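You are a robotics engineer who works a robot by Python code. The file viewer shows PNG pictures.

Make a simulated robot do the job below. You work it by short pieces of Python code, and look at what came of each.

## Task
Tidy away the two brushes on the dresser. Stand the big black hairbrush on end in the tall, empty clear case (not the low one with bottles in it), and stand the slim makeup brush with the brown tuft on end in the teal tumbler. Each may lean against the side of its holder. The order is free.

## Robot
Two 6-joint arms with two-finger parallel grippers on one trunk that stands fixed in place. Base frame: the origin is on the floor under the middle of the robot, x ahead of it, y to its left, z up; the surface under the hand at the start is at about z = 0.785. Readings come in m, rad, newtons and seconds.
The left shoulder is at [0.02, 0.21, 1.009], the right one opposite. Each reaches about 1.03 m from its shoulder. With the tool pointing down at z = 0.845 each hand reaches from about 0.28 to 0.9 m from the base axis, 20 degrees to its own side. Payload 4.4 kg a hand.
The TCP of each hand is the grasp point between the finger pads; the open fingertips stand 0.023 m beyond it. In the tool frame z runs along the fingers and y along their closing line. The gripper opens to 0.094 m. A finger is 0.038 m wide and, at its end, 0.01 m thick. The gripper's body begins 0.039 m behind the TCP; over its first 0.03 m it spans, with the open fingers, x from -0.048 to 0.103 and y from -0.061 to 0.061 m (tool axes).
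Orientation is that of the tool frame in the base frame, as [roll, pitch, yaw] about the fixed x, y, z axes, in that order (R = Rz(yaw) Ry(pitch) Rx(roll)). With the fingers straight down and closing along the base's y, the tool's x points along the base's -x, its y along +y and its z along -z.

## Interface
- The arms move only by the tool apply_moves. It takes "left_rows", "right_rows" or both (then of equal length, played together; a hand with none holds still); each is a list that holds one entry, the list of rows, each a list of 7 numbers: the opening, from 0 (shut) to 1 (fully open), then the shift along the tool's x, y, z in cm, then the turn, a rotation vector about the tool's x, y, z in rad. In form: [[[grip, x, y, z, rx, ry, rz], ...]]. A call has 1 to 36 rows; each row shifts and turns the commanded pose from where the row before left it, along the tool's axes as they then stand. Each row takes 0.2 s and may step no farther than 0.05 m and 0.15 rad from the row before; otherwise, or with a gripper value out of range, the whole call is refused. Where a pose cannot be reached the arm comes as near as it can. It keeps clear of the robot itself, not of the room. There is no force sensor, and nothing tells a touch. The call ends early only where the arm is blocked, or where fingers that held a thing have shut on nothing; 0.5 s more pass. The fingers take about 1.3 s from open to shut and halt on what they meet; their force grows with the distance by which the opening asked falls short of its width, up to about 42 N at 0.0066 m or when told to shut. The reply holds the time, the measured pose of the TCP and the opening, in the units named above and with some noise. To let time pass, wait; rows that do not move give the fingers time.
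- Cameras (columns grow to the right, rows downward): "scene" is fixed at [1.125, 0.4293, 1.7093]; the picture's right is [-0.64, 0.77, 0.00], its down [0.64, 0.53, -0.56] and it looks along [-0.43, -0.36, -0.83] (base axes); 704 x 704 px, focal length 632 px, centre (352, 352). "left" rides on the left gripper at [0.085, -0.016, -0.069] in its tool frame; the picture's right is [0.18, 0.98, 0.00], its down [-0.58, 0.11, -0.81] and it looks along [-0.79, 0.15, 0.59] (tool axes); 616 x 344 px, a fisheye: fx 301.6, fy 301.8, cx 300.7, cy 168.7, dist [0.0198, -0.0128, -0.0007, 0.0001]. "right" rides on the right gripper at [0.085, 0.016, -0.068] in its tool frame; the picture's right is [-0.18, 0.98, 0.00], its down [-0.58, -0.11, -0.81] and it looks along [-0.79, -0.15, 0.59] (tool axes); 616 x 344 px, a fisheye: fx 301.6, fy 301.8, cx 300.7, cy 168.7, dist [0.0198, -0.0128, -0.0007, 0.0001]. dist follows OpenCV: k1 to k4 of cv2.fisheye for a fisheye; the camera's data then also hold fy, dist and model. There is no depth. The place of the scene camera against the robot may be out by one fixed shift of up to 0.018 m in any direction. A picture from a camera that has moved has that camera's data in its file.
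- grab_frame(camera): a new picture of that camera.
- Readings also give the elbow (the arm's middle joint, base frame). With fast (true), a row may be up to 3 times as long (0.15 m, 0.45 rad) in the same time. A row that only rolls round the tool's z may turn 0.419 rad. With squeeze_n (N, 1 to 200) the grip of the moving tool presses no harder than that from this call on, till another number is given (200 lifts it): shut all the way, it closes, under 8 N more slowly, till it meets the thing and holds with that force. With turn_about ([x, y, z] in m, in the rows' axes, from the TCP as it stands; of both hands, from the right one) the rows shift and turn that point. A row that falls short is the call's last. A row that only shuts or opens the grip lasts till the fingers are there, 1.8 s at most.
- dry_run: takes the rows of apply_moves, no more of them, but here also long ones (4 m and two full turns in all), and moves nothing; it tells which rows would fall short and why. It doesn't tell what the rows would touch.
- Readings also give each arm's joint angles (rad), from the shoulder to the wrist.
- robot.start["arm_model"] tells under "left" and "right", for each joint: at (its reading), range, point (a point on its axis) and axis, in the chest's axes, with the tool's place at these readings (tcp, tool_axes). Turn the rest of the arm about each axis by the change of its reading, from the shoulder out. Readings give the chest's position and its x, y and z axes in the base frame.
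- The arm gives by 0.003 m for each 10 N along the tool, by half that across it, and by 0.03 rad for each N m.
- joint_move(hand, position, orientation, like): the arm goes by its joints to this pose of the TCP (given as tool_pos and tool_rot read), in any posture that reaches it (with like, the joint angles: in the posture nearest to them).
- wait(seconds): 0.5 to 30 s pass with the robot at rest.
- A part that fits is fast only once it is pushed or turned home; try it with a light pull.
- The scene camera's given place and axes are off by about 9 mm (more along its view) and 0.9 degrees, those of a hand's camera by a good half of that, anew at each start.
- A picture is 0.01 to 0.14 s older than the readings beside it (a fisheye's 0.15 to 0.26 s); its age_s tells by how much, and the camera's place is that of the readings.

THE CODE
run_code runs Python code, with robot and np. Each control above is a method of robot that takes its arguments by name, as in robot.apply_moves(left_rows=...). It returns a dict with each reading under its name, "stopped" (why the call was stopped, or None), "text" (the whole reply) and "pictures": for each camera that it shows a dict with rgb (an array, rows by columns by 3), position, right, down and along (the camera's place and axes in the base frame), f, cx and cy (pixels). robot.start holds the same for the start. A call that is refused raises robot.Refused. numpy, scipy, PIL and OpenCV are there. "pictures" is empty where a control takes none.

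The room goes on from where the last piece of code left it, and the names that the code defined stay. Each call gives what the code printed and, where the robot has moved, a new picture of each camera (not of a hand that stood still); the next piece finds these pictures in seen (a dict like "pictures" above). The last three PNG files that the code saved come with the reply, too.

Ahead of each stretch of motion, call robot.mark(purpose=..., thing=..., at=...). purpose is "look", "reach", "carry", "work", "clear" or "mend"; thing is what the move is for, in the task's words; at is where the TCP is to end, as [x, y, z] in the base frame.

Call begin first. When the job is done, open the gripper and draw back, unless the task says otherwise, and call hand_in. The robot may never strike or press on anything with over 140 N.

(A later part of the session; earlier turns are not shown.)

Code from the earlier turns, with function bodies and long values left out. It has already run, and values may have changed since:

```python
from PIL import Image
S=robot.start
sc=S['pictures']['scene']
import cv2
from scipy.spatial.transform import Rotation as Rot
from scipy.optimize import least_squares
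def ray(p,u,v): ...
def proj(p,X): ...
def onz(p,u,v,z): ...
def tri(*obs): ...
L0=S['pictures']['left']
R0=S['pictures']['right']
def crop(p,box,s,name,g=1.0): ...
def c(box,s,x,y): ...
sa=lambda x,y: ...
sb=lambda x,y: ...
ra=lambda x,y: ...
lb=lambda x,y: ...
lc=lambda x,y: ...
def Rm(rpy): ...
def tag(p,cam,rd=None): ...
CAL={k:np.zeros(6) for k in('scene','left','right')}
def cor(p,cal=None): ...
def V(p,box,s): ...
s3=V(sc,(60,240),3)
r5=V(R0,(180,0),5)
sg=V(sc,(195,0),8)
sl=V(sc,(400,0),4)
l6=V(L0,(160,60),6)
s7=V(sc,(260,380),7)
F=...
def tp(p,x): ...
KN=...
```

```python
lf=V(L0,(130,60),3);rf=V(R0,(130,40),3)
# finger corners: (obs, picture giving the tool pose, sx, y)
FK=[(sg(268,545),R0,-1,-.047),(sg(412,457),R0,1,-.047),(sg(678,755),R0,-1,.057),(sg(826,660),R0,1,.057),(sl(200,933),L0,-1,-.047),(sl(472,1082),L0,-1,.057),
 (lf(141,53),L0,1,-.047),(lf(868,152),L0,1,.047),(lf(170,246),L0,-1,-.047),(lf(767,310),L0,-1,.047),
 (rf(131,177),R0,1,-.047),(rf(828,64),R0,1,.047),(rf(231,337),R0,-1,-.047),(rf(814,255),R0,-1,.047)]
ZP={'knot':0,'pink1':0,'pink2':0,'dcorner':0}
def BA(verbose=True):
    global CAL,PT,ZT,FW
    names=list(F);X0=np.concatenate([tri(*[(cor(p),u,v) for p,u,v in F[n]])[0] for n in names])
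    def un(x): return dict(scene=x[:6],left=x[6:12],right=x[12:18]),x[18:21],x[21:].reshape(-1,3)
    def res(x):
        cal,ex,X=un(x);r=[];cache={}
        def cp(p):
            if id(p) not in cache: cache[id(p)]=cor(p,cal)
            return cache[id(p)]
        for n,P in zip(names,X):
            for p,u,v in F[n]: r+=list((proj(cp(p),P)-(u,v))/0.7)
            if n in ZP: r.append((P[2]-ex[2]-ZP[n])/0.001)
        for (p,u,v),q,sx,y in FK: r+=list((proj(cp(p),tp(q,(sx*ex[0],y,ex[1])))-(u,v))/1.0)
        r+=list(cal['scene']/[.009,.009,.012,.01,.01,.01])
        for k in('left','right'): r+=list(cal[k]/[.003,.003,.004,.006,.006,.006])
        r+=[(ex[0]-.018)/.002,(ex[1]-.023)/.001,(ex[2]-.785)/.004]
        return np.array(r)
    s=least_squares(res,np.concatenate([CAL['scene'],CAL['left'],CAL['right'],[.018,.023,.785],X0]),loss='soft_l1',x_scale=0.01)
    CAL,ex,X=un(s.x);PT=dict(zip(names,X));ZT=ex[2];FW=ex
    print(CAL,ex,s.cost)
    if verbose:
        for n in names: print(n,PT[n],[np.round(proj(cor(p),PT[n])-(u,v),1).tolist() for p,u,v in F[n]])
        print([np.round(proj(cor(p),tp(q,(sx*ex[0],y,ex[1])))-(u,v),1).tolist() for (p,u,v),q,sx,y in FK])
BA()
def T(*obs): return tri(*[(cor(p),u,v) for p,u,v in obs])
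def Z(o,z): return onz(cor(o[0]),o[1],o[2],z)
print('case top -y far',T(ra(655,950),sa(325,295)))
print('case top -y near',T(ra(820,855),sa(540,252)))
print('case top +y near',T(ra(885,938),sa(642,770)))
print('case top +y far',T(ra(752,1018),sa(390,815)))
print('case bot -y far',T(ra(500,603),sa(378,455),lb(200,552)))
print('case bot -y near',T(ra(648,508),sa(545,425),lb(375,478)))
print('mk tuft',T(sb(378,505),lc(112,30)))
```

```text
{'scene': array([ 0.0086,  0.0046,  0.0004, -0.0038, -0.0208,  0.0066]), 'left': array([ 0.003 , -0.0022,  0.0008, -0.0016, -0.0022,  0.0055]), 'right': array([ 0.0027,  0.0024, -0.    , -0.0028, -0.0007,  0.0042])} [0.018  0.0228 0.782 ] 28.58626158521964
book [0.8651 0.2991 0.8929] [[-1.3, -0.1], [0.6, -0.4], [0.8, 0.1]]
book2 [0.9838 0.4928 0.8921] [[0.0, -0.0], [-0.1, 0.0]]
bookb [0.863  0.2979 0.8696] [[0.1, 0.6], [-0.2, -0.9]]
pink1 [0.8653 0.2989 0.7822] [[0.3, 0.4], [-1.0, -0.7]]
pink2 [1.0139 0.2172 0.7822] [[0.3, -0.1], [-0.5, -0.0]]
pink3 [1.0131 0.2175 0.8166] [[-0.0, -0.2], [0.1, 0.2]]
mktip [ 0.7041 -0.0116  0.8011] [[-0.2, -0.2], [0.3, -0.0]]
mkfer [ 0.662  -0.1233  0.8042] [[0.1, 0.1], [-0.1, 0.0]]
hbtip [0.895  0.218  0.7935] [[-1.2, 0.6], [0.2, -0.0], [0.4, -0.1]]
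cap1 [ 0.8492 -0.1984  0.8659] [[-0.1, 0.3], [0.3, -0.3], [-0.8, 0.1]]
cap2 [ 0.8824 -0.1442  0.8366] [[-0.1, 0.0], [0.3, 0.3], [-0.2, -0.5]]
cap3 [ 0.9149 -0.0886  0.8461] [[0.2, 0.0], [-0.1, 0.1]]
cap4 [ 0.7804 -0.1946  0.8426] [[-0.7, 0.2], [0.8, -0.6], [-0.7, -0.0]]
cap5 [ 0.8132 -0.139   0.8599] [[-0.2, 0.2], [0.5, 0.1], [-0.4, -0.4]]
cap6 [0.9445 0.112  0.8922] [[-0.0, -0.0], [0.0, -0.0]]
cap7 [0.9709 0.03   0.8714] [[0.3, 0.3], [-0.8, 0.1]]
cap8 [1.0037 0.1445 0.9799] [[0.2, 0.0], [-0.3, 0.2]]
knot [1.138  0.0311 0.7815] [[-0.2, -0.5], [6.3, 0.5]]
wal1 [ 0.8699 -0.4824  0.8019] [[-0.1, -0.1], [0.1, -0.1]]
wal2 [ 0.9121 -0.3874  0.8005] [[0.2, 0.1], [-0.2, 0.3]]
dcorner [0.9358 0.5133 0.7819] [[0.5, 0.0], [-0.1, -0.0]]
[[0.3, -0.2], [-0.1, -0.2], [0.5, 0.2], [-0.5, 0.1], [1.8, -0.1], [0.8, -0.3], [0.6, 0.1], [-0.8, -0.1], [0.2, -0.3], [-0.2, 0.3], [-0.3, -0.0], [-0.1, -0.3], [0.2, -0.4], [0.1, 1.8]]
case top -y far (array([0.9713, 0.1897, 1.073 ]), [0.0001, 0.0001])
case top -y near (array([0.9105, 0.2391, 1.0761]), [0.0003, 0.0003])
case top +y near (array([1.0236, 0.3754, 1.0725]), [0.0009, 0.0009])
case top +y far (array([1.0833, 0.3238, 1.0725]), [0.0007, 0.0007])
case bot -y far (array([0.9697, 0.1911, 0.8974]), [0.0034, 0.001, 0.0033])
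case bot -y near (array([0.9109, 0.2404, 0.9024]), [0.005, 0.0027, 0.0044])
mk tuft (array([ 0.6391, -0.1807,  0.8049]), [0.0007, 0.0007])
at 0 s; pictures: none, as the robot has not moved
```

```python
del F['knot']
# tumbler fit
rim=[sb(108,155),sb(122,112),sb(165,82),sb(222,72),sb(285,86),sb(320,118),sb(326,150),sb(305,188),sb(262,213),sb(205,222),sb(150,211),sb(118,185),r5(200,0),r5(250,52),r5(332,74),r5(415,55),r5(474,0)]
base=[sb(190,385),sb(215,407),sb(258,416),sb(305,404),sb(335,380),sb(344,355)]
def rs(x):
    r=[np.linalg.norm(Z(o,x[2])[:2]-x[:2])-x[3] for o in rim]+[np.linalg.norm(Z(o,ZT)[:2]-x[:2])-x[4] for o in base]
    return np.array(r)
s=least_squares(rs,[.59,-.28,.89,.04,.03]);print('tumbler',s.x,s.fun);TUM=s.x
print('case rim');
for o in [sa(345,286),sa(420,267),sa(505,252),sa(553,285),sa(596,485),sa(641,740),sa(610,777),sa(520,795),sa(430,815),sa(380,785),sa(352,560),sa(321,320)]: print(Z(o,1.073))
print('hb')
for o in [s7(245,97),s7(320,95),s7(390,140),s7(465,270),s7(520,440),s7(503,560),s7(678,900),s7(665,958),s7(180,150),s7(158,215),s7(205,390),s7(315,545)]: print(Z(o,0.799))
print('lowcase',T(s3(462,122),r5(735,335)),T(s3(281,168),r5(612,565)))
for o in [s3(462,122),s3(281,168),s3(566,470),s3(358,533)]: print(Z(o,0.865))
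print(Z(s3(592,565),ZT),Z(s3(405,622),ZT))
def ortho(p,z,x0,x1,y0,y1,res=0.0005,g=0.55):
    xs=np.arange(x1,x0,-res);ys=np.arange(y1,y0,-res)
    X,Y=np.meshgrid(xs,ys,indexing='ij');P=np.stack([X,Y,np.full_like(X,z)],-1)
    uv=proj(cor(p),P).astype(np.float32)
    im=cv2.remap((255*(p['rgb']/255.)**g).astype(np.uint8),uv[...,0],uv[...,1],cv2.INTER_CUBIC)
    for x in np.arange(np.ceil(x0/.05)*.05,x1,.05):
        r=int(round((x1-x)/res));cv2.line(im,(0,r),(im.shape[1],r),(0,255,0),1);cv2.putText(im,'%.2f'%x,(2,r-2),0,.45,(255,255,0))
    for y in np.arange(np.ceil(y0/.05)*.05,y1,.05):
        r=int(round((y1-y)/res));cv2.line(im,(r,0),(r,im.shape[0]),(0,255,0),1);cv2.putText(im,'%.2f'%y,(r+2,12),0,.45,(255,255,0))
    return im
Image.fromarray(ortho(sc,0.80,0.55,1.0,-0.3,0.3)).save('a.png')
Image.fromarray(ortho(L0,0.80,0.55,1.0,-0.3,0.3)).save('b.png')
Image.fromarray(ortho(R0,0.80,0.55,1.0,-0.3,0.3)).save('c.png')
```

```text
tumbler [ 0.6017 -0.283   0.8961  0.0399  0.0305] [-0.0003  0.0012  0.0009 -0.001  -0.0018 -0.0006  0.0006  0.0012  0.0003
 -0.0008 -0.0007 -0.0006 -0.0004  0.0009  0.0006  0.0004  0.0001  0.0004
 -0.0006 -0.001  -0.0007  0.0007  0.0012]
case rim
[0.9642 0.1928 1.073 ]
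[0.9415 0.2087 1.073 ]
[0.9174 0.2286 1.073 ]
[0.9162 0.2503 1.073 ]
[0.9626 0.3082 1.073 ]
[1.0163 0.3703 1.073 ]
[1.031  0.3696 1.073 ]
[1.0528 0.3515 1.073 ]
[1.075  0.3339 1.073 ]
[1.0786 0.3162 1.073 ]
[1.0337 0.2619 1.073 ]
[0.9791 0.1951 1.073 ]
hb
[0.7924 0.0112 0.799 ]
[0.7806 0.0246 0.799 ]
[0.7792 0.0456 0.799 ]
[0.7938 0.0821 0.799 ]
[0.8183 0.1202 0.799 ]
[0.8428 0.1365 0.799 ]
[0.8779 0.2163 0.799 ]
[0.8893 0.2223 0.799 ]
[0.8126 0.0091 0.799 ]
[0.8285 0.0171 0.799 ]
[0.8545 0.0566 0.799 ]
[0.8668 0.1018 0.799 ]
lowcase (array([ 0.7508, -0.2034,  0.8902]), [0.0003, 0.0003]) (array([ 0.8376, -0.2572,  0.8905]), [0.0003, 0.0003])
[ 0.7392 -0.2229  0.865 ]
[ 0.8287 -0.2786  0.865 ]
[ 0.8653 -0.0094  0.865 ]
[ 0.9578 -0.0645  0.865 ]
[0.8731 0.0001 0.782 ] [ 0.9614 -0.0535  0.782 ]
at 0 s; pictures: a.png, b.png, c.png
```

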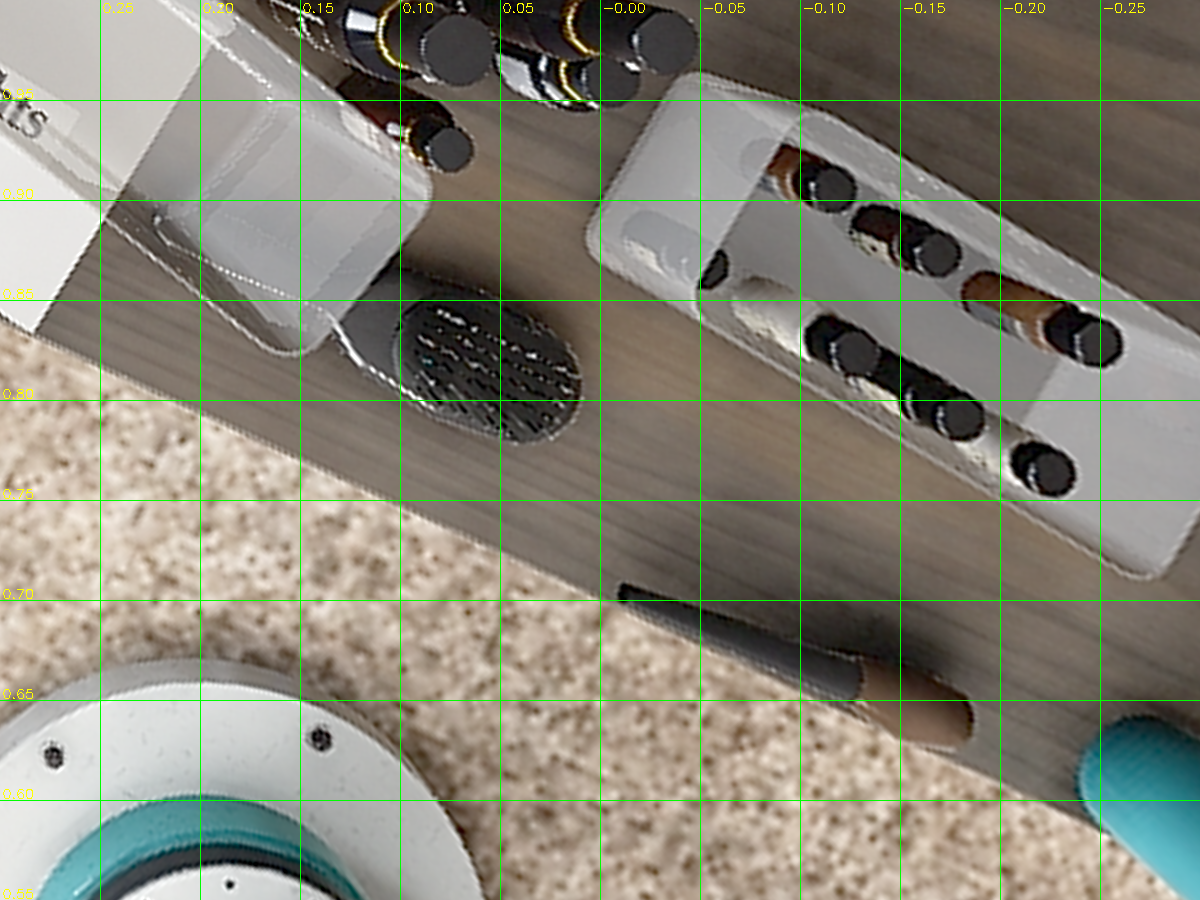

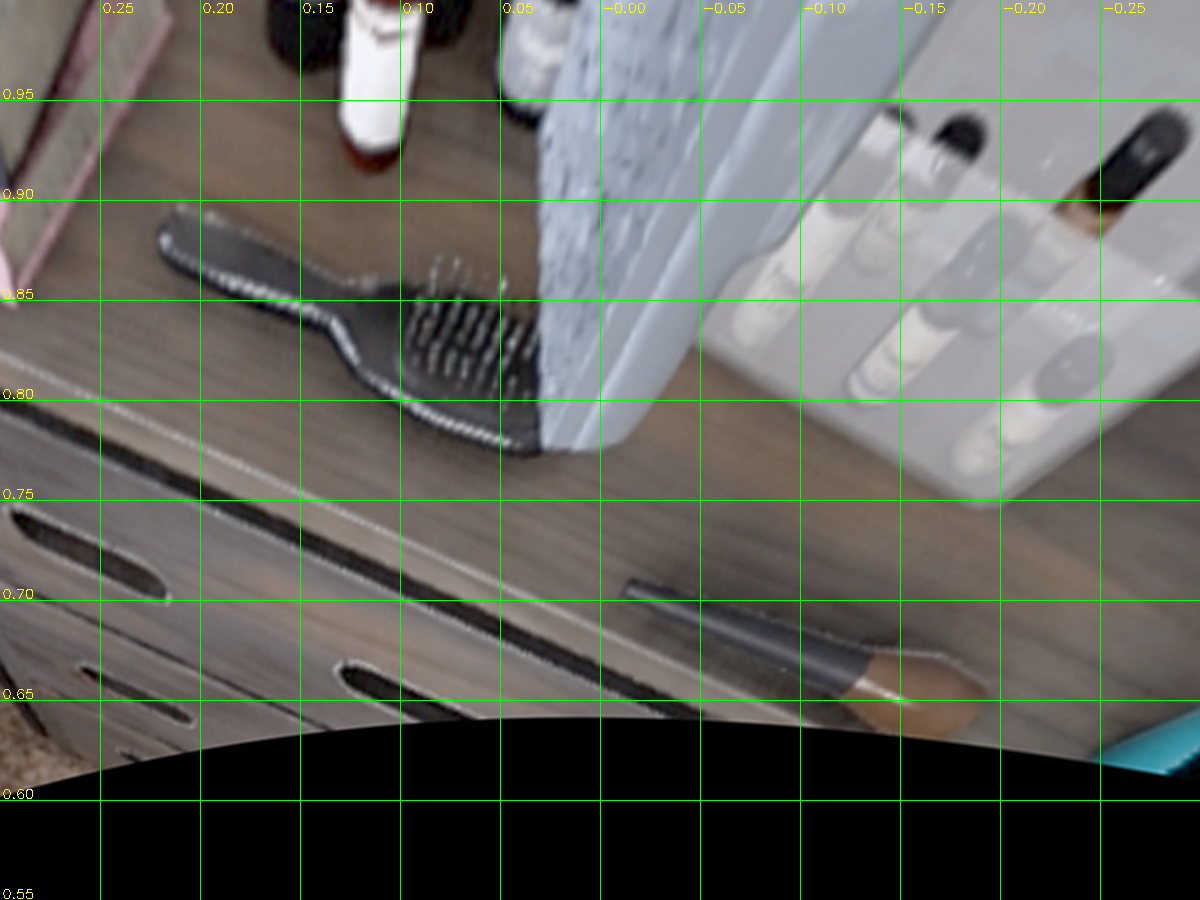

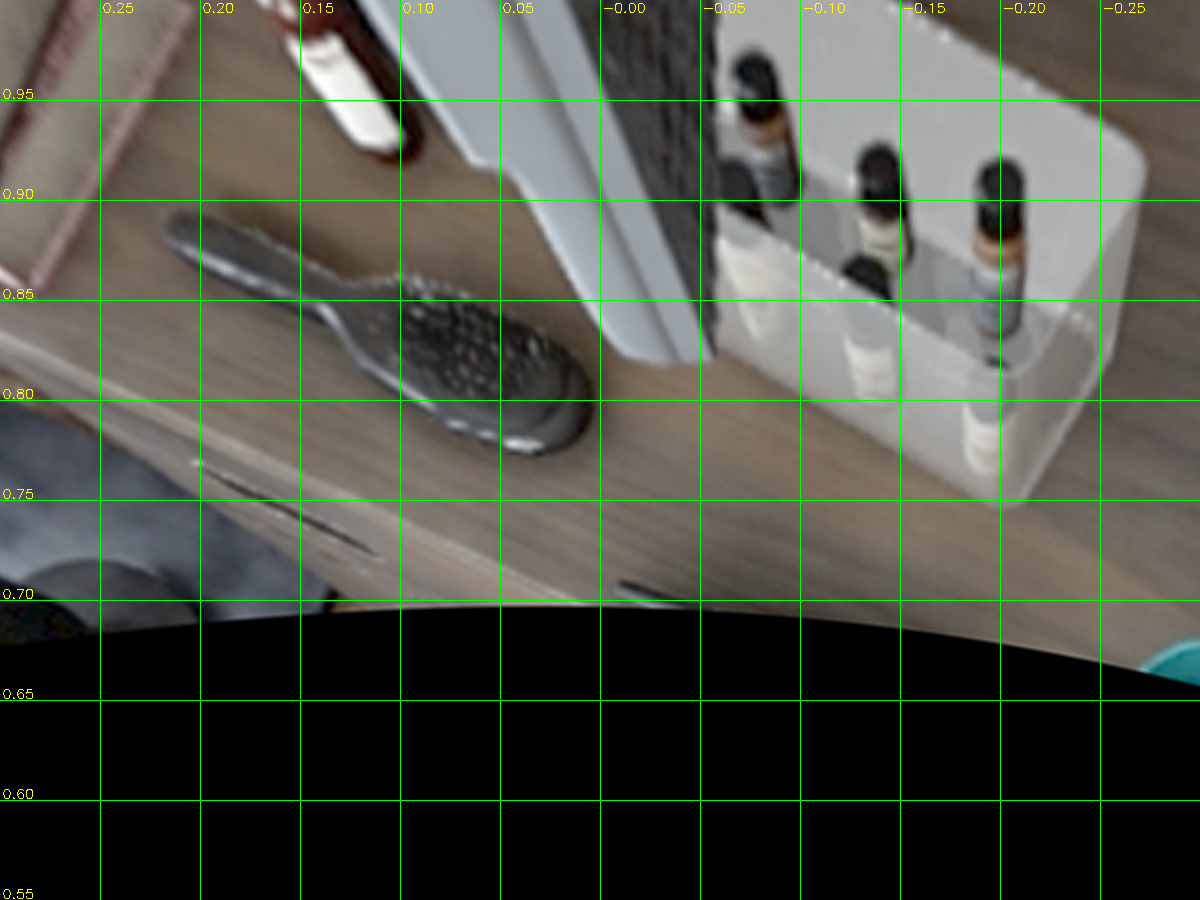

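```python
def ontool(o,q,ax,val):
    O,d=ray(cor(o[0]),o[1],o[2]);O=q['R'].T@(O-q['T']);d=q['R'].T@d
    return O+d*(val-O[ax])/d[ax]
for o in [sg(297,163),sg(332,357),sg(203,295),sg(168,105)]: print('boxR',ontool(o,R0,0,-.048))
for o in [sl(360,838),sl(348,914),sl(270,872),sl(275,795)]: print('boxL',ontool(o,L0,0,-.048))
print('rail',ontool(sg(565,413),R0,2,-.039),ontool(sl(474,943),L0,2,-.039))
print('finger base',ontool(sg(660,495),R0,1,.061),ontool(sg(820,400),R0,1,.061),ontool(sg(640,360),R0,1,.058),ontool(sg(797,265),R0,1,.058))
AM=S['arm_model'];CH=np.array([0,0,1.009])
def fk(h,q,pts=False):
    m=AM[h];R=np.eye(3);t=np.zeros(3);P=[]
    for i in range(7):
        a=np.array(m['axis'][i]);p=np.array(m['point'][i]);P.append(R@p+t+CH)
        if not a.any(): continue
        Ri=Rot.from_rotvec(a/np.linalg.norm(a)*(q[i]-m['at'][i])).as_matrix()
        t=t+R@(p-Ri@p);R=R@Ri
    out=(R@np.array(m['tcp'])+t+CH,R@np.array(m['tool_axes']).T)
    return out+(P,) if pts else out
IDX=[0,1,3,4,5,6]
def ik(h,p,R,q0):
    rg=np.array(AM[h]['range'])[IDX]
    def f(x):
        q=np.zeros(7);q[IDX]=x;pp,RR=fk(h,q)
        return np.r_[pp-p,0.2*Rot.from_matrix(RR@R.T).as_rotvec()]
    s=least_squares(f,np.clip(np.array(q0)[IDX],rg[:,0]+1e-4,rg[:,1]-1e-4),bounds=(rg[:,0],rg[:,1]))
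    q=np.zeros(7);q[IDX]=s.x;return q,np.linalg.norm(s.fun)
for q4 in (0.05,0.15,0.25,0.35,0.5,0.6,0.7,0.8):
    q=np.array(AM['left']['at']);q[3]=q4;P=fk('left',q,True)[2];print(q4,np.linalg.norm(P[5]-P[1]))
```

```text
boxR [-0.048   0.0184 -0.0815]
boxR [-0.048   0.0183 -0.0497]
boxR [-0.048  -0.0124 -0.0493]
boxR [-0.048  -0.0116 -0.0809]
boxL [-0.048   0.0137 -0.0781]
boxL [-0.048   0.0152 -0.0485]
boxL [-0.048  -0.0127 -0.0486]
boxL [-0.048  -0.0155 -0.0776]
rail [-0.024  0.046 -0.039] [-0.0256  0.047  -0.039 ]
finger base [-0.019   0.061  -0.0278] [ 0.0198  0.061  -0.0263] [-0.0169  0.058  -0.0491] [ 0.0205  0.058  -0.0483]
0.05 0.8434451606302543
0.15 0.8468895926556882
0.25 0.8482557830322525
0.35 0.8475401307712176
0.5 0.8425688234069464
0.6 0.836668813046569
0.7 0.8287175398538366
0.8 0.818736041525706
at 0 s; pictures: none, as the robot has not moved
```

```python
from scipy.interpolate import CubicSpline, BSpline
from scipy.spatial.transform import Slerp, RotationSpline
CMD={h:[np.array(S[h+'_tool_pos']),Rm(S[h+'_tool_rot']),1.0] for h in('left','right')}
Q={h:np.array(S[h+'_joint angles']) for h in('left','right')}
def unit(v): v=np.array(v,float);return v/np.linalg.norm(v)
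def frame(x,z):
    z=unit(z);x=unit(x-np.dot(x,z)*z);return np.stack([x,np.cross(z,x),z],1)
def bez(P,s):
    P=[np.array(p,float) for p in P]
    while len(P)>1: P=[a*(1-s)+b*s for a,b in zip(P,P[1:])]
    return P[0]
def sm(s,a,b): t=np.clip((s-a)/(b-a),0,1);return t*t*(3-2*t)
def slerp(A,B,s): return A@Rot.from_rotvec(s*Rot.from_matrix(A.T@B).as_rotvec()).as_matrix()
def timed(fn,v=0.035,w=0.11,ramp=3):
    # fn(s)->(p,R,g); even pace with eased ends
    ss=np.linspace(0,1,401);P=[fn(s) for s in ss]
    d=[np.hypot(np.linalg.norm(b[0]-a[0])/v,Rot.from_matrix(a[1].T@b[1]).magnitude()/w)+1e-9 for a,b in zip(P,P[1:])]
    L=np.r_[0,np.cumsum(d)];n=max(2,int(np.ceil(L[-1]+ramp)))
    k=np.arange(n)+.5;vel=np.minimum(1,np.minimum(k,n-k)/ramp);cum=np.cumsum(vel)/vel.sum()*L[-1]
    return [fn(s) for s in np.interp(cum,L,ss)]
def rows(h,poses,start=None):
    p,R,_=start or CMD[h];out=[]
    for p2,R2,g in poses:
        out.append([float(g),*map(float,100*R.T@(p2-p)),*map(float,Rot.from_matrix(R.T@R2).as_rotvec())]);p,R=p2,R2
    return out
def show(r,h):
    p=np.array(r[h+'_tool_pos']);R=Rm(r[h+'_tool_rot']);Q[h]=np.array(r[h+'_joint angles'])
    print('t',r['t'],'stopped',r['stopped'],'pos',p,'err',p-CMD[h][0],Rot.from_matrix(R@CMD[h][1].T).as_rotvec(),'grip',r[h+'_grip_width'],'q',Q[h])
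def go(h,poses,**kw):
    global last
    last=robot.apply_moves(**{h+'_rows':[rows(h,poses)]},**kw);CMD[h]=list(poses[-1]);show(last,h);return last
def line(h,p,R=None,g=None,start=None,**kw):
    p0,Ra,g0=start or CMD[h];R=Ra if R is None else R;g=g0 if g is None else g;p=np.array(p,float)
    return timed(lambda s:(p0+(p-p0)*s,slerp(Ra,R,s),g0+(g-g0)*s),**kw)
def chk(h,poses,q=None,every=3):
    q=Q[h] if q is None else q
    for i,(p,R,g) in enumerate(poses):
        q2,e=ik(h,p,R,q)
        if i%every==0 or i==len(poses)-1 or e>1e-3: print(i,p,np.round(q2[IDX],2),'dq %.2f'%abs(q2-q).max(),'err %.4f'%e)
        q=q2
    return q
UZ=np.array([0,0,1.])
um=unit(np.r_[(PT['mktip']-PT['mkfer'])[:2],0]);t=np.radians(8)
Rmk=frame(-um,-UZ*np.cos(t)+um*np.sin(t))
gm=np.r_[(PT['mkfer']+um*0.019)[:2],0.812]
pre=gm+[0,0,0.085]
p0,Ra,_=CMD['right']
path=timed(lambda s:(bez([p0,pre+[0,0,.12],pre],s),slerp(Ra,Rmk,sm(s,0,.95)),1-0.4*sm(s,.3,.9)),v=.045,w=.14)
print(len(path));q=chk('right',path)
print(robot.dry_run(right_rows=[rows('right',path)])['text'])
for az in(-110,-90,-70,-50):
    a=np.radians(az);z=np.array([np.cos(a),np.sin(a),-.25])
    print(az,ik('right',np.array([.60,-.28,.92]),frame(UZ,z),q))
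```

```text
16
0 [ 0.5742 -0.2101  1.1939] [-0.34  0.35  1.63 -0.34  1.3   0.45] dq 0.01 err 0.0000
3 [ 0.6072 -0.1736  1.1271] [-0.33  0.46  1.65 -0.36  1.15  0.35] dq 0.07 err 0.0000
6 [ 0.6332 -0.1448  1.0646] [-0.32  0.56  1.67 -0.36  1.01  0.07] dq 0.10 err 0.0000
9 [ 0.6511 -0.1249  1.0102] [-0.31  0.65  1.67 -0.36  0.88 -0.26] dq 0.11 err 0.0000
12 [ 0.6646 -0.11    0.9488] [-0.28  0.75  1.67 -0.34  0.77 -0.6 ] dq 0.11 err 0.0000
15 [ 0.6687 -0.1055  0.897 ] [-0.25  0.82  1.68 -0.36  0.68 -0.68] dq 0.01 err 0.0000
every row is in reach
-110 (array([-0.1551,  0.9672,  0.    ,  1.7988, -1.1345,  1.8259, -0.2221]), np.float64(6.804704662428309e-08))
-90 (array([-0.1509,  0.9032,  0.    ,  2.008 , -1.4477,  1.7074, -0.2298]), np.float64(7.188783958820739e-12))
-70 (array([-0.1001,  0.8402,  0.    ,  2.19  , -1.8179,  1.6288, -0.2263]), np.float64(4.90196704192329e-12))
-50 (array([ 0.0057,  0.7838,  0.    ,  2.3191, -2.2506,  1.5735, -0.2523]), np.float64(6.268652310692443e-09))
at 0 s; pictures: scene
```

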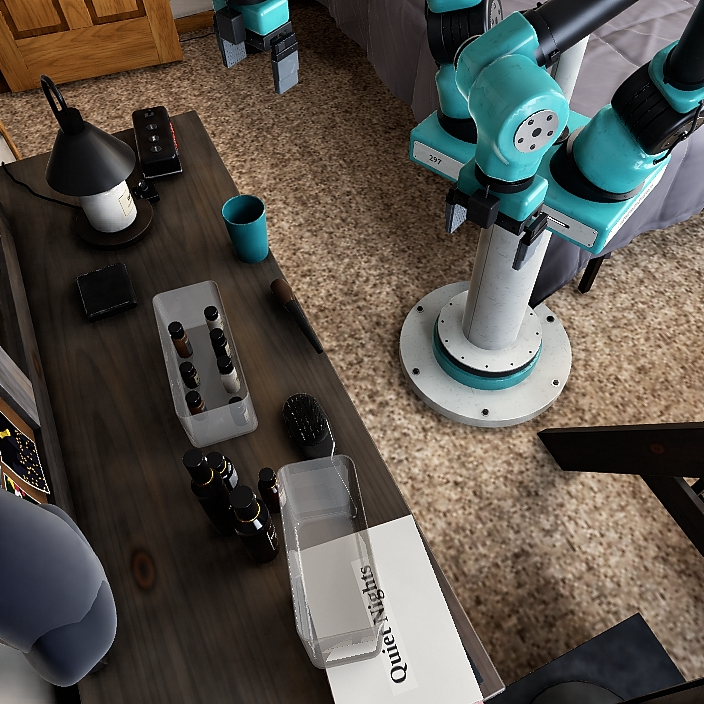

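```python
robot.mark(purpose="reach",thing="slim makeup brush with the brown tuft",at=gm.tolist())
r=go('right',path)
def snap(cam):
    r=robot.grab_frame(camera=cam);p=r['pictures'][cam]
    return tag(p,cam,None if cam=='scene' else (r if cam+'_tool_pos' in r else last))
R1=snap('right');sc1=snap('scene')
crop(R1,(150,0,470,240),4,'a.png',0.6)
Image.fromarray(ortho(R1,0.802,0.58,0.92,-0.2,0.25,res=0.0004)).save('b.png')
crop(sc1,(200,200,380,380),6,'c.png',0.6)
```

```text
t 3.7 stopped None pos [ 0.6698 -0.1065  0.8953] err [ 0.0011 -0.001  -0.0017] [0.0009 0.0013 0.0025] grip 0.056 q [-0.251  0.824  0.     1.674 -0.354  0.684 -0.689]
at 4 s; pictures: scene, right, a.png, b.png, c.png
```

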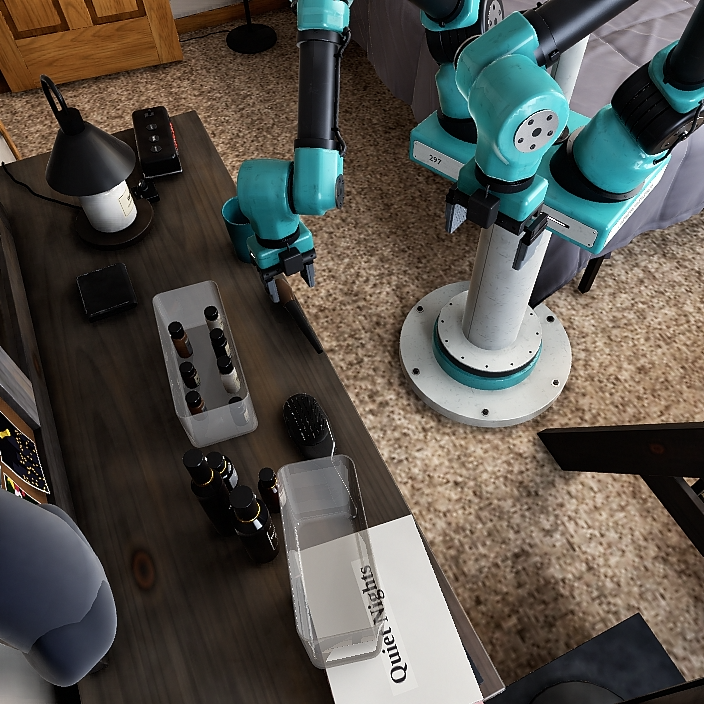

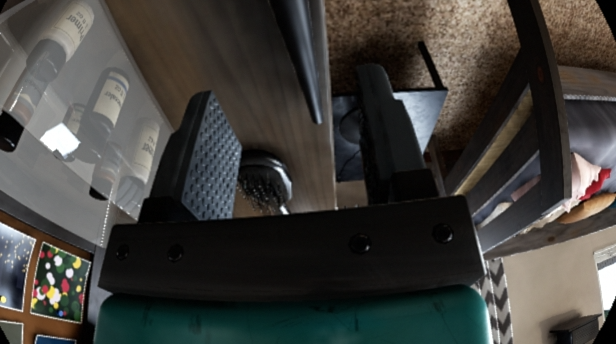

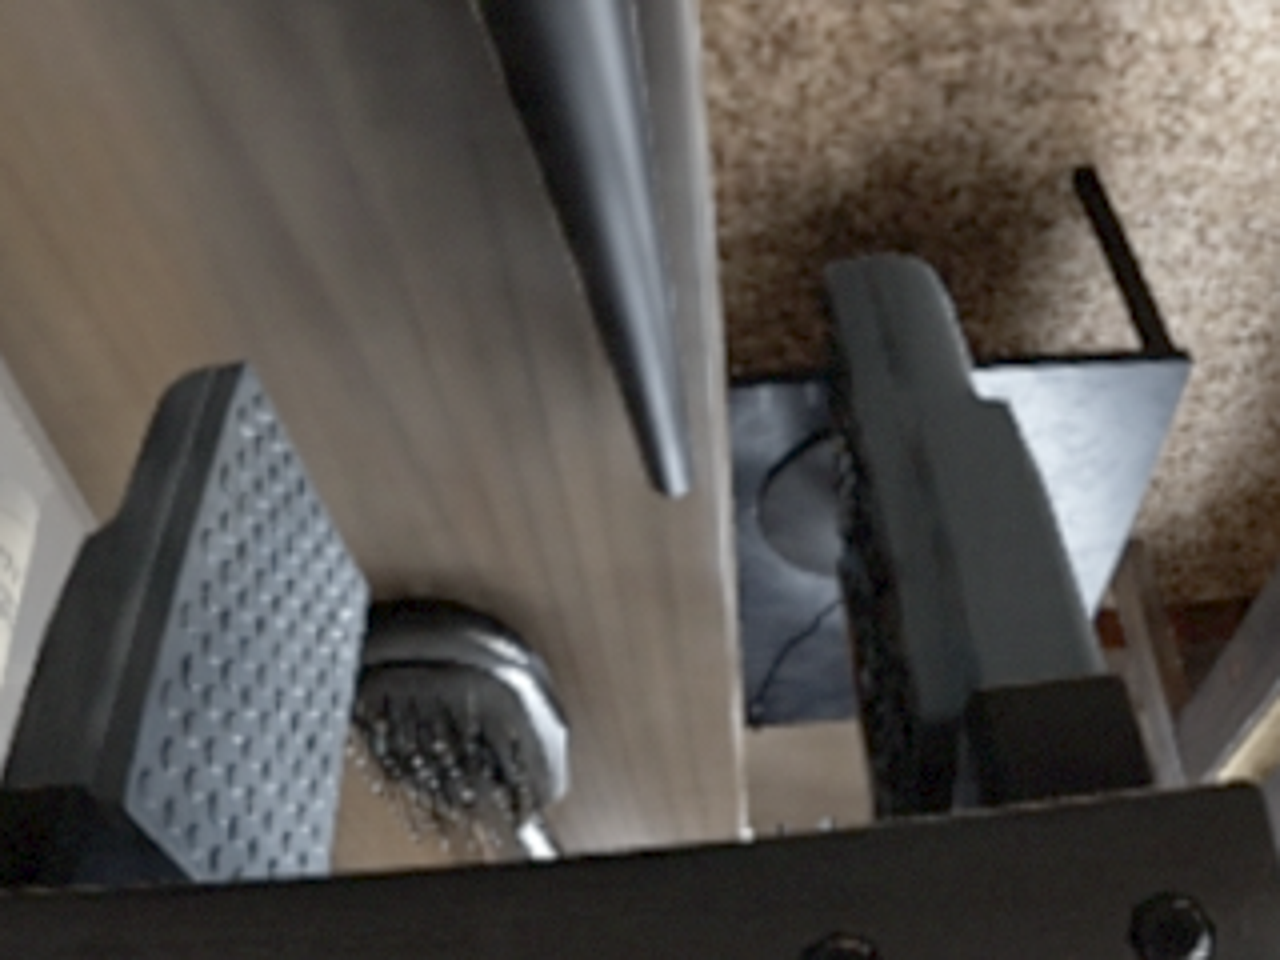

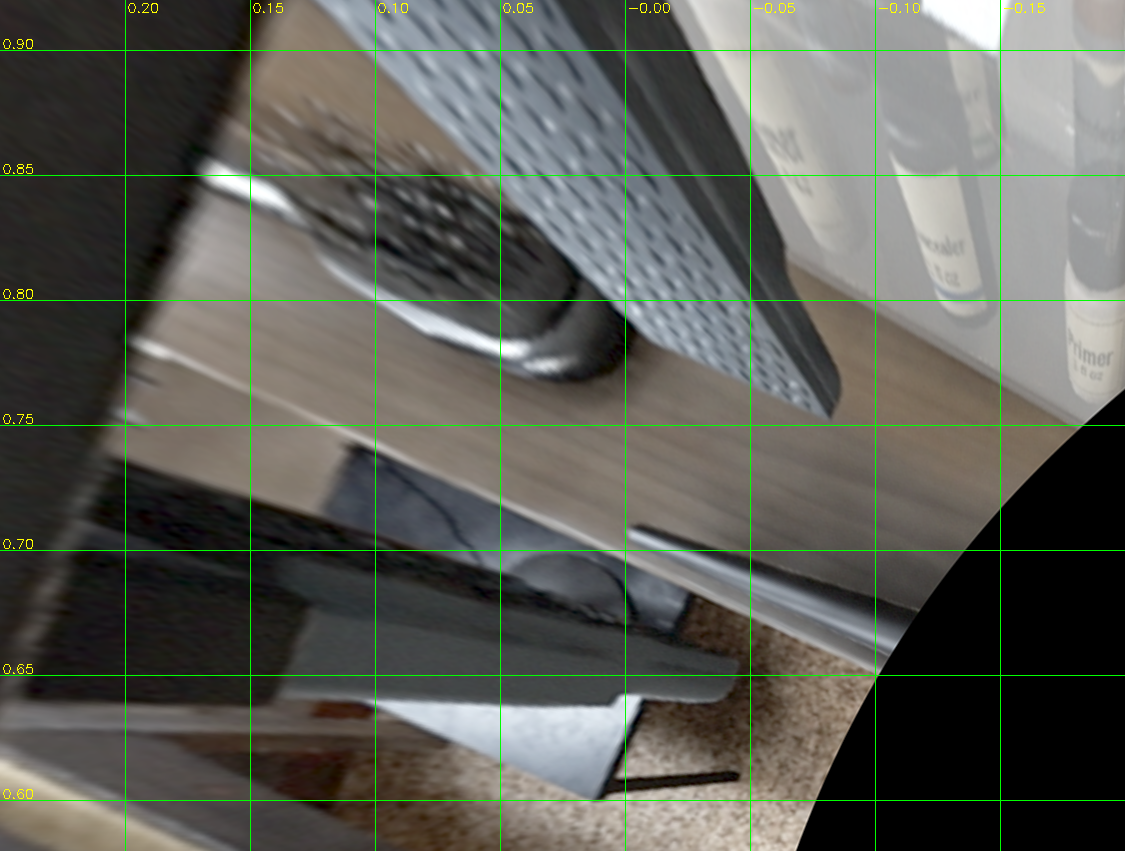

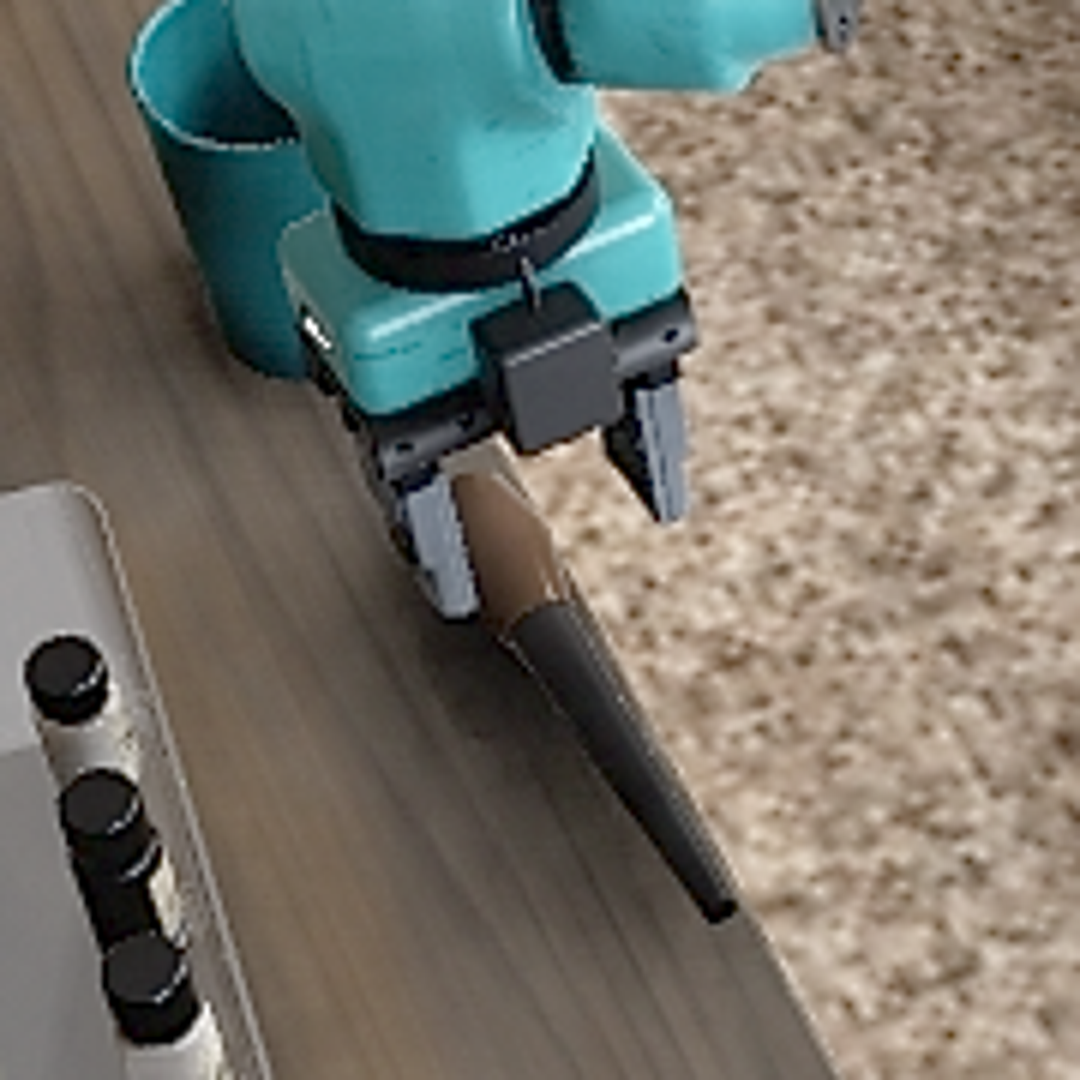

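```python
r1=V(R1,(150,0),4);s6=V(sc1,(200,200),6)
print(R1['T'],last['right_tool_pos'])
FK+=[(s6(458,616),R1,-1,-.033),(s6(668,521),R1,-1,.033),(r1(245,363),R1,1,-.028),(r1(369,588),R1,-1,-.028),(r1(826,264),R1,1,.028)]
F['mktip'].append(r1(676,482))
F['cap5'].append((R1,5,143))
BA()
# handle axis from the hand camera's outline
for a,b in [(r1(474,0),r1(633,0)),(r1(560,230),r1(660,230)),(r1(655,480),r1(690,480))]:
    A,B=Z(a,0.801),Z(b,0.801);print((A+B)/2,np.linalg.norm(A-B))
s=least_squares(rs,TUM);TUM=s.x;print(TUM)
```

```text
[ 0.6698 -0.1065  0.8953] [0.6698, -0.1065, 0.8953]
{'scene': array([ 0.0079,  0.0071,  0.003 , -0.0003, -0.0202,  0.0067]), 'left': array([ 0.0034, -0.0023,  0.0011, -0.0009, -0.0055,  0.0054]), 'right': array([ 0.0029,  0.0016,  0.0003, -0.0035, -0.0016,  0.0039])} [0.018  0.023  0.7841] 136.58623846637565
book [0.8644 0.2978 0.8929] [[-1.5, -0.1], [0.7, -0.5], [0.8, 0.2]]
book2 [0.9829 0.491  0.892 ] [[0.0, -0.0], [-0.0, 0.0]]
bookb [0.8625 0.2965 0.8697] [[0.1, 0.6], [-0.2, -0.8]]
pink1 [0.8631 0.2967 0.7843] [[0.3, 0.4], [-0.7, -0.7]]
pink2 [1.0111 0.2149 0.7842] [[0.2, 0.0], [-0.3, -0.1]]
pink3 [1.0116 0.2157 0.8173] [[-0.0, -0.2], [0.1, 0.2]]
mktip [ 0.7031 -0.0105  0.8053] [[0.4, -0.8], [0.4, 1.1], [-0.1, -0.3]]
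mkfer [ 0.661  -0.1237  0.8051] [[0.1, 0.1], [-0.1, 0.0]]
hbtip [0.8939 0.2168 0.7941] [[-1.0, 0.5], [0.3, -0.1], [0.2, -0.1]]
cap1 [ 0.848  -0.1986  0.8666] [[-0.2, 0.2], [0.3, -0.4], [-0.6, 0.1]]
cap2 [ 0.8811 -0.1446  0.8373] [[-0.2, -0.1], [0.3, 0.2], [0.0, -0.5]]
cap3 [ 0.9136 -0.089   0.8466] [[0.0, 0.0], [-0.0, 0.0]]
cap4 [ 0.7793 -0.1949  0.8433] [[-0.8, 0.1], [0.7, -0.7], [-0.5, 0.0]]
cap5 [ 0.8154 -0.1475  0.8567] [[-4.7, 0.2], [-4.4, 0.7], [-2.3, -0.8], [65.4, 0.2]]
cap6 [0.9434 0.1112 0.8924] [[-0.1, -0.1], [0.2, -0.1]]
cap7 [0.9696 0.0295 0.8717] [[0.2, 0.2], [-0.5, 0.1]]
cap8 [1.0027 0.1439 0.9796] [[0.1, 0.0], [-0.2, 0.1]]
wal1 [ 0.8684 -0.4817  0.8033] [[-0.1, -0.1], [0.1, -0.1]]
wal2 [ 0.9106 -0.3869  0.8017] [[0.2, 0.1], [-0.2, 0.2]]
dcorner [0.9349 0.5111 0.7837] [[0.9, 0.4], [-0.1, -0.1]]
[[0.2, 0.1], [-0.2, 0.1], [0.5, 0.4], [-0.5, 0.3], [2.1, 0.1], [1.3, -0.1], [0.3, 0.1], [-0.7, -0.2], [0.2, -0.3], [0.0, 0.3], [-0.8, 1.2], [-0.1, 1.0], [-0.1, 0.6], [0.1, 3.0], [0.6, -0.4], [0.5, 0.0], [0.1, -3.3], [-1.1, -1.2], [1.0, -3.1]]
[ 0.6667 -0.1115  0.801 ] 0.021598035290391362
[ 0.6823 -0.0704  0.801 ] 0.0160705933701788
[ 0.7059 -0.0059  0.801 ] 0.007209907180962541
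[ 0.601  -0.2827  0.8974  0.0399  0.0305]
at 4 s; pictures: none, as the robot has not moved
```

```python
o=F['cap5'].pop();print(proj(cor(R1),PT['cap1']))
for p in (R0,R1,L0): print(p['R'].T@(p['position']-p['T']),p['R'].T@p['along'],p['R'].T@p['right'])
BA()
for a,b in [(r1(474,0),r1(633,0)),(r1(560,230),r1(660,230)),(r1(655,480),r1(690,480))]:
    A,B=Z(a,0.804),Z(b,0.804);print((A+B)/2,np.linalg.norm(A-B))
s=least_squares(rs,TUM);TUM=s.x;print(TUM)
```

```text
[ -4.1963 140.2889]
[ 0.0856  0.0175 -0.068 ] [-0.7922 -0.1501  0.5915] [-0.1856  0.9826  0.0009]
[ 0.0831  0.0162 -0.0669] [-0.7935 -0.1449  0.591 ] [-0.1825  0.9832 -0.0038]
[ 0.0853 -0.0168 -0.0662] [-0.7911  0.1479  0.5937] [ 0.1832  0.9831 -0.0006]
{'scene': array([ 0.0069,  0.0078,  0.0025,  0.0004, -0.0182,  0.0047]), 'left': array([ 0.003 , -0.0023,  0.001 , -0.0016, -0.0027,  0.0065]), 'right': array([ 0.0026,  0.0019, -0.0002, -0.0015,  0.0004,  0.0062])} [0.018  0.0229 0.7854] 28.358564266196407
book [0.8641 0.2989 0.8937] [[-1.5, -0.1], [0.8, -0.3], [0.6, 0.1]]
book2 [0.9825 0.492  0.8938] [[0.1, -0.0], [-0.2, 0.1]]
bookb [0.8608 0.297  0.8716] [[0.1, 0.7], [-0.2, -1.0]]
pink1 [0.8621 0.2977 0.7856] [[0.3, 0.5], [-0.9, -0.7]]
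pink2 [1.0098 0.2162 0.7855] [[0.2, 0.0], [-0.3, -0.1]]
pink3 [1.0105 0.217  0.8184] [[-0.0, -0.1], [0.1, 0.1]]
mktip [ 0.7031 -0.0097  0.8046] [[0.1, -0.5], [0.3, 0.8], [0.0, -0.2]]
mkfer [ 0.6609 -0.1221  0.8056] [[0.1, 0.2], [-0.2, 0.0]]
hbtip [0.8934 0.2181 0.7948] [[-1.3, 0.5], [0.4, -0.1], [0.2, -0.2]]
cap1 [ 0.8478 -0.1974  0.8662] [[-0.2, 0.3], [0.3, -0.2], [-0.7, 0.0]]
cap2 [ 0.8809 -0.1432  0.8371] [[-0.2, -0.1], [0.4, 0.3], [-0.1, -0.6]]
cap3 [ 0.9133 -0.0877  0.8464] [[0.1, 0.0], [-0.1, 0.1]]
cap4 [ 0.7791 -0.1936  0.8432] [[-0.7, 0.2], [0.9, -0.5], [-0.7, -0.1]]
cap5 [ 0.8118 -0.1381  0.8604] [[-0.3, 0.1], [0.5, 0.1], [-0.4, -0.5]]
cap6 [0.9432 0.1124 0.8926] [[-0.2, -0.1], [0.3, -0.1]]
cap7 [0.9694 0.0308 0.8718] [[0.2, 0.2], [-0.4, 0.1]]
cap8 [1.0027 0.1452 0.9802] [[0.1, 0.0], [-0.2, 0.1]]
wal1 [ 0.868  -0.4808  0.8019] [[-0.0, -0.0], [0.0, -0.1]]
wal2 [ 0.9102 -0.3858  0.8005] [[0.2, 0.1], [-0.2, 0.3]]
dcorner [0.9342 0.5123 0.7851] [[0.6, 0.3], [-0.1, -0.1]]
[[0.2, -0.2], [-0.2, -0.1], [0.5, 0.2], [-0.5, 0.2], [1.8, 0.2], [0.8, 0.1], [0.4, 0.1], [-0.7, -0.3], [0.1, -0.2], [-0.1, 0.2], [-0.4, 1.6], [-0.6, 1.1], [0.2, 0.9], [-0.2, 2.9], [0.1, -0.6], [0.0, -0.1], [0.5, -3.0], [-0.9, -1.0], [0.8, -2.9]]
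[ 0.6654 -0.1132  0.804 ] 0.021215153752017844
[ 0.6807 -0.0729  0.804 ] 0.01578169552447096
[ 0.7038 -0.0097  0.804 ] 0.007078071567659008
[ 0.6007 -0.2817  0.8973  0.0398  0.0313]
at 4 s; pictures: none, as the robot has not moved
```

```python
gm=np.r_[(PT['mkfer']+um*0.0185)[:2]+[0.0005,-0.0002],0.8155]
robot.mark(purpose="reach",thing="slim makeup brush with the brown tuft",at=gm.tolist())
ps=line('right',gm,v=.025,ramp=2)
ps.append((gm,Rmk,0.0))
r=go('right',ps,squeeze_n=25)
R2=snap('right');sc2=snap('scene')
crop(R2,(150,0,470,240),3,'a.png',0.6)
crop(sc2,(200,200,380,380),5,'c.png',0.6)
```

```text
t 6.8 stopped None pos [ 0.6682 -0.1067  0.8149] err [ 0.0003 -0.0017 -0.0006] [0.0009 0.0013 0.0045] grip 0.0269 q [-0.206  0.934  0.     1.703 -0.436  0.548 -0.637]
at 7 s; pictures: scene, right, a.png, c.png
```

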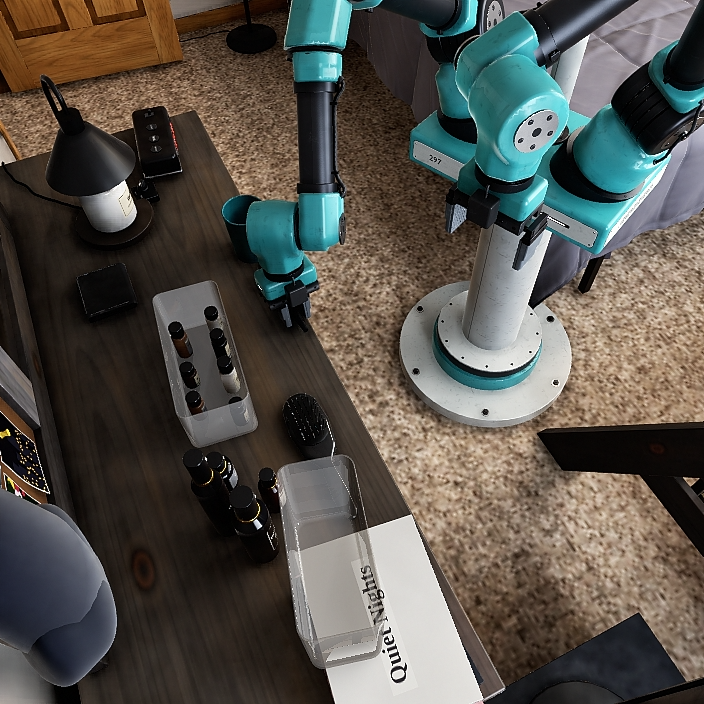

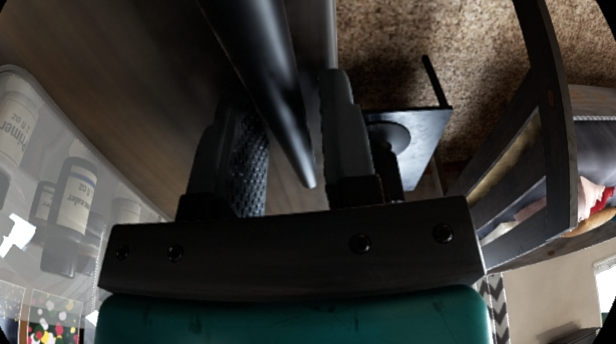

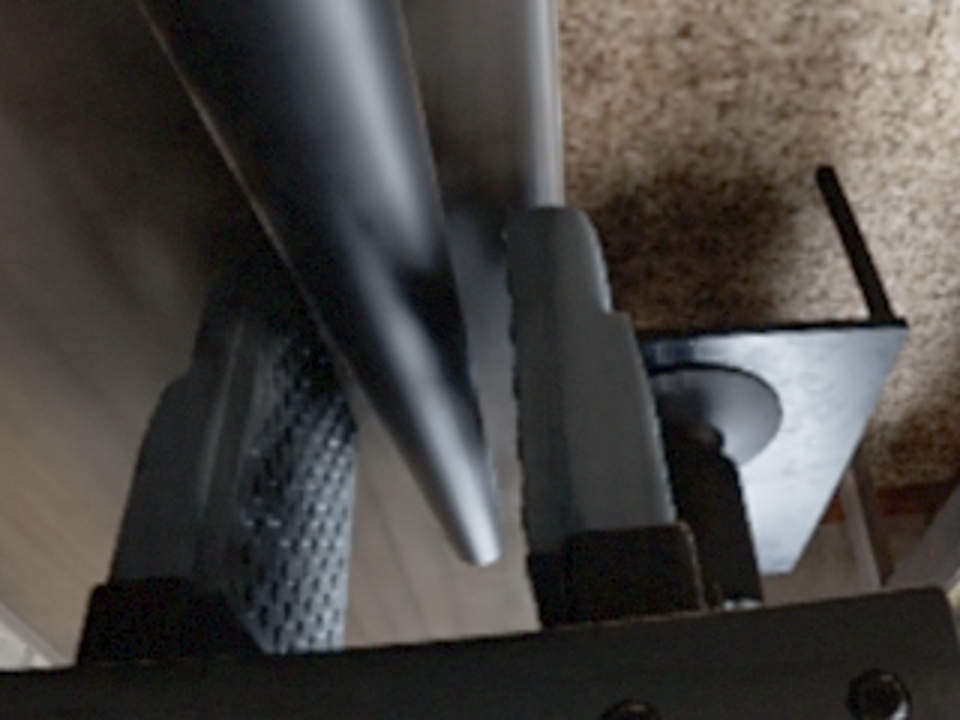

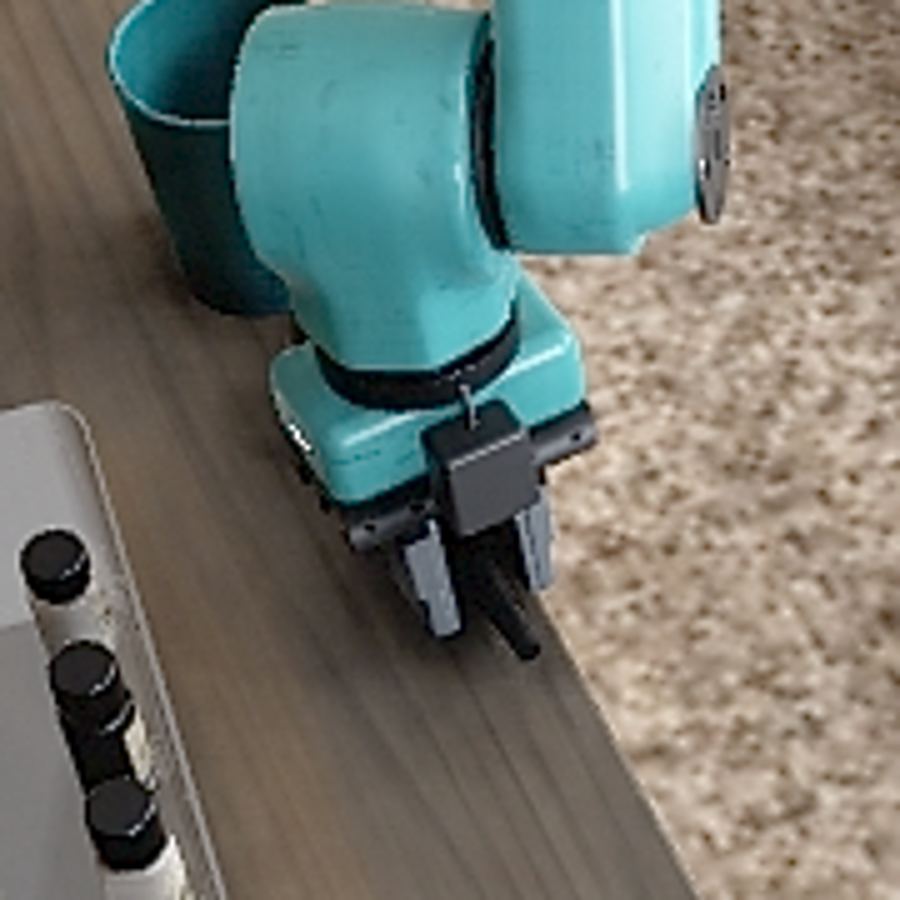

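```python
print(last['text'])
rr=robot.grab_frame(camera='left');print(rr['text']);L2=tag(rr['pictures']['left'],'left',rr)
r2=V(R2,(150,0),3);s5=V(sc2,(200,200),5)
tip,e=T(r2(483,555),s5(530,652));print(tip,e,R2['R'].T@(tip-R2['T']))
crop(L2,(0,0,200,120),6,'a.png',0.6)
crop(L0,(0,0,200,120),6,'b.png',0.6)
R3=snap('right');crop(R3,(150,0,470,240),4,'c.png',0.45)
```

```text
t: 6.8
left_tool_pos: [0.5642, 0.1883, 1.1123]
left_tool_rot: [-3.139, 0.0, -3.141]
left_grip_width: 0.094
left_joint angles: [-0.328, 0.384, 0.0, 1.812, -0.372, 1.091, 0.525]
left_elbow: [0.2217, 0.2887, 1.4257]
right_tool_pos: [0.6682, -0.1067, 0.8149]
right_tool_rot: [3.14, 0.14, -1.927]
right_grip_width: 0.0269
right_joint angles: [-0.206, 0.934, 0.0, 1.703, -0.436, 0.548, -0.637]
right_elbow: [0.4139, -0.2157, 1.2687]
right joints allow a turn about the tool's z of: [3.665, -2.269]
chest position: [-0.0002, -0.0008, 1.0089]
chest axes: [[1.0, 0.0, 0.0], [0.0, 1.0, 0.0], [0.0, 0.0, 1.0]]
taken
Traceback (most recent call last):
  File "code15", line 3, in <module>
    rr=robot.grab_frame(camera='left');print(rr['text']);L2=tag(rr['pictures']['left'],'left',rr)
                                                            ~~~^^^^^^^^^^^^^^^^^^^^^^^^^^^^^^^^^^
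  File "code6", line 6, in tag
    p['T']=np.array(rd[cam+'_tool_pos']);p['R']=Rm(rd[cam+'_tool_rot'])
                    ~~^^^^^^^^^^^^^^^^^
KeyError: 'left_tool_pos'
at 7 s; pictures: none, as the robot has not moved
```

```python
L2=snap('left')
r2=V(R2,(150,0),3);s5=V(sc2,(200,200),5)
tip,e=T(r2(483,555),s5(530,652));print(tip,e,R2['R'].T@(tip-R2['T']))
crop(L2,(0,0,200,120),6,'a.png',0.6)
crop(L0,(0,0,200,120),6,'b.png',0.6)
R3=snap('right');crop(R3,(150,0,470,240),4,'c.png',0.45)
```

```text
[ 0.686  -0.0594  0.8046] [0.0006, 0.0006] [-0.0486 -0.0002  0.0173]
at 7 s; pictures: a.png, b.png, c.png
```

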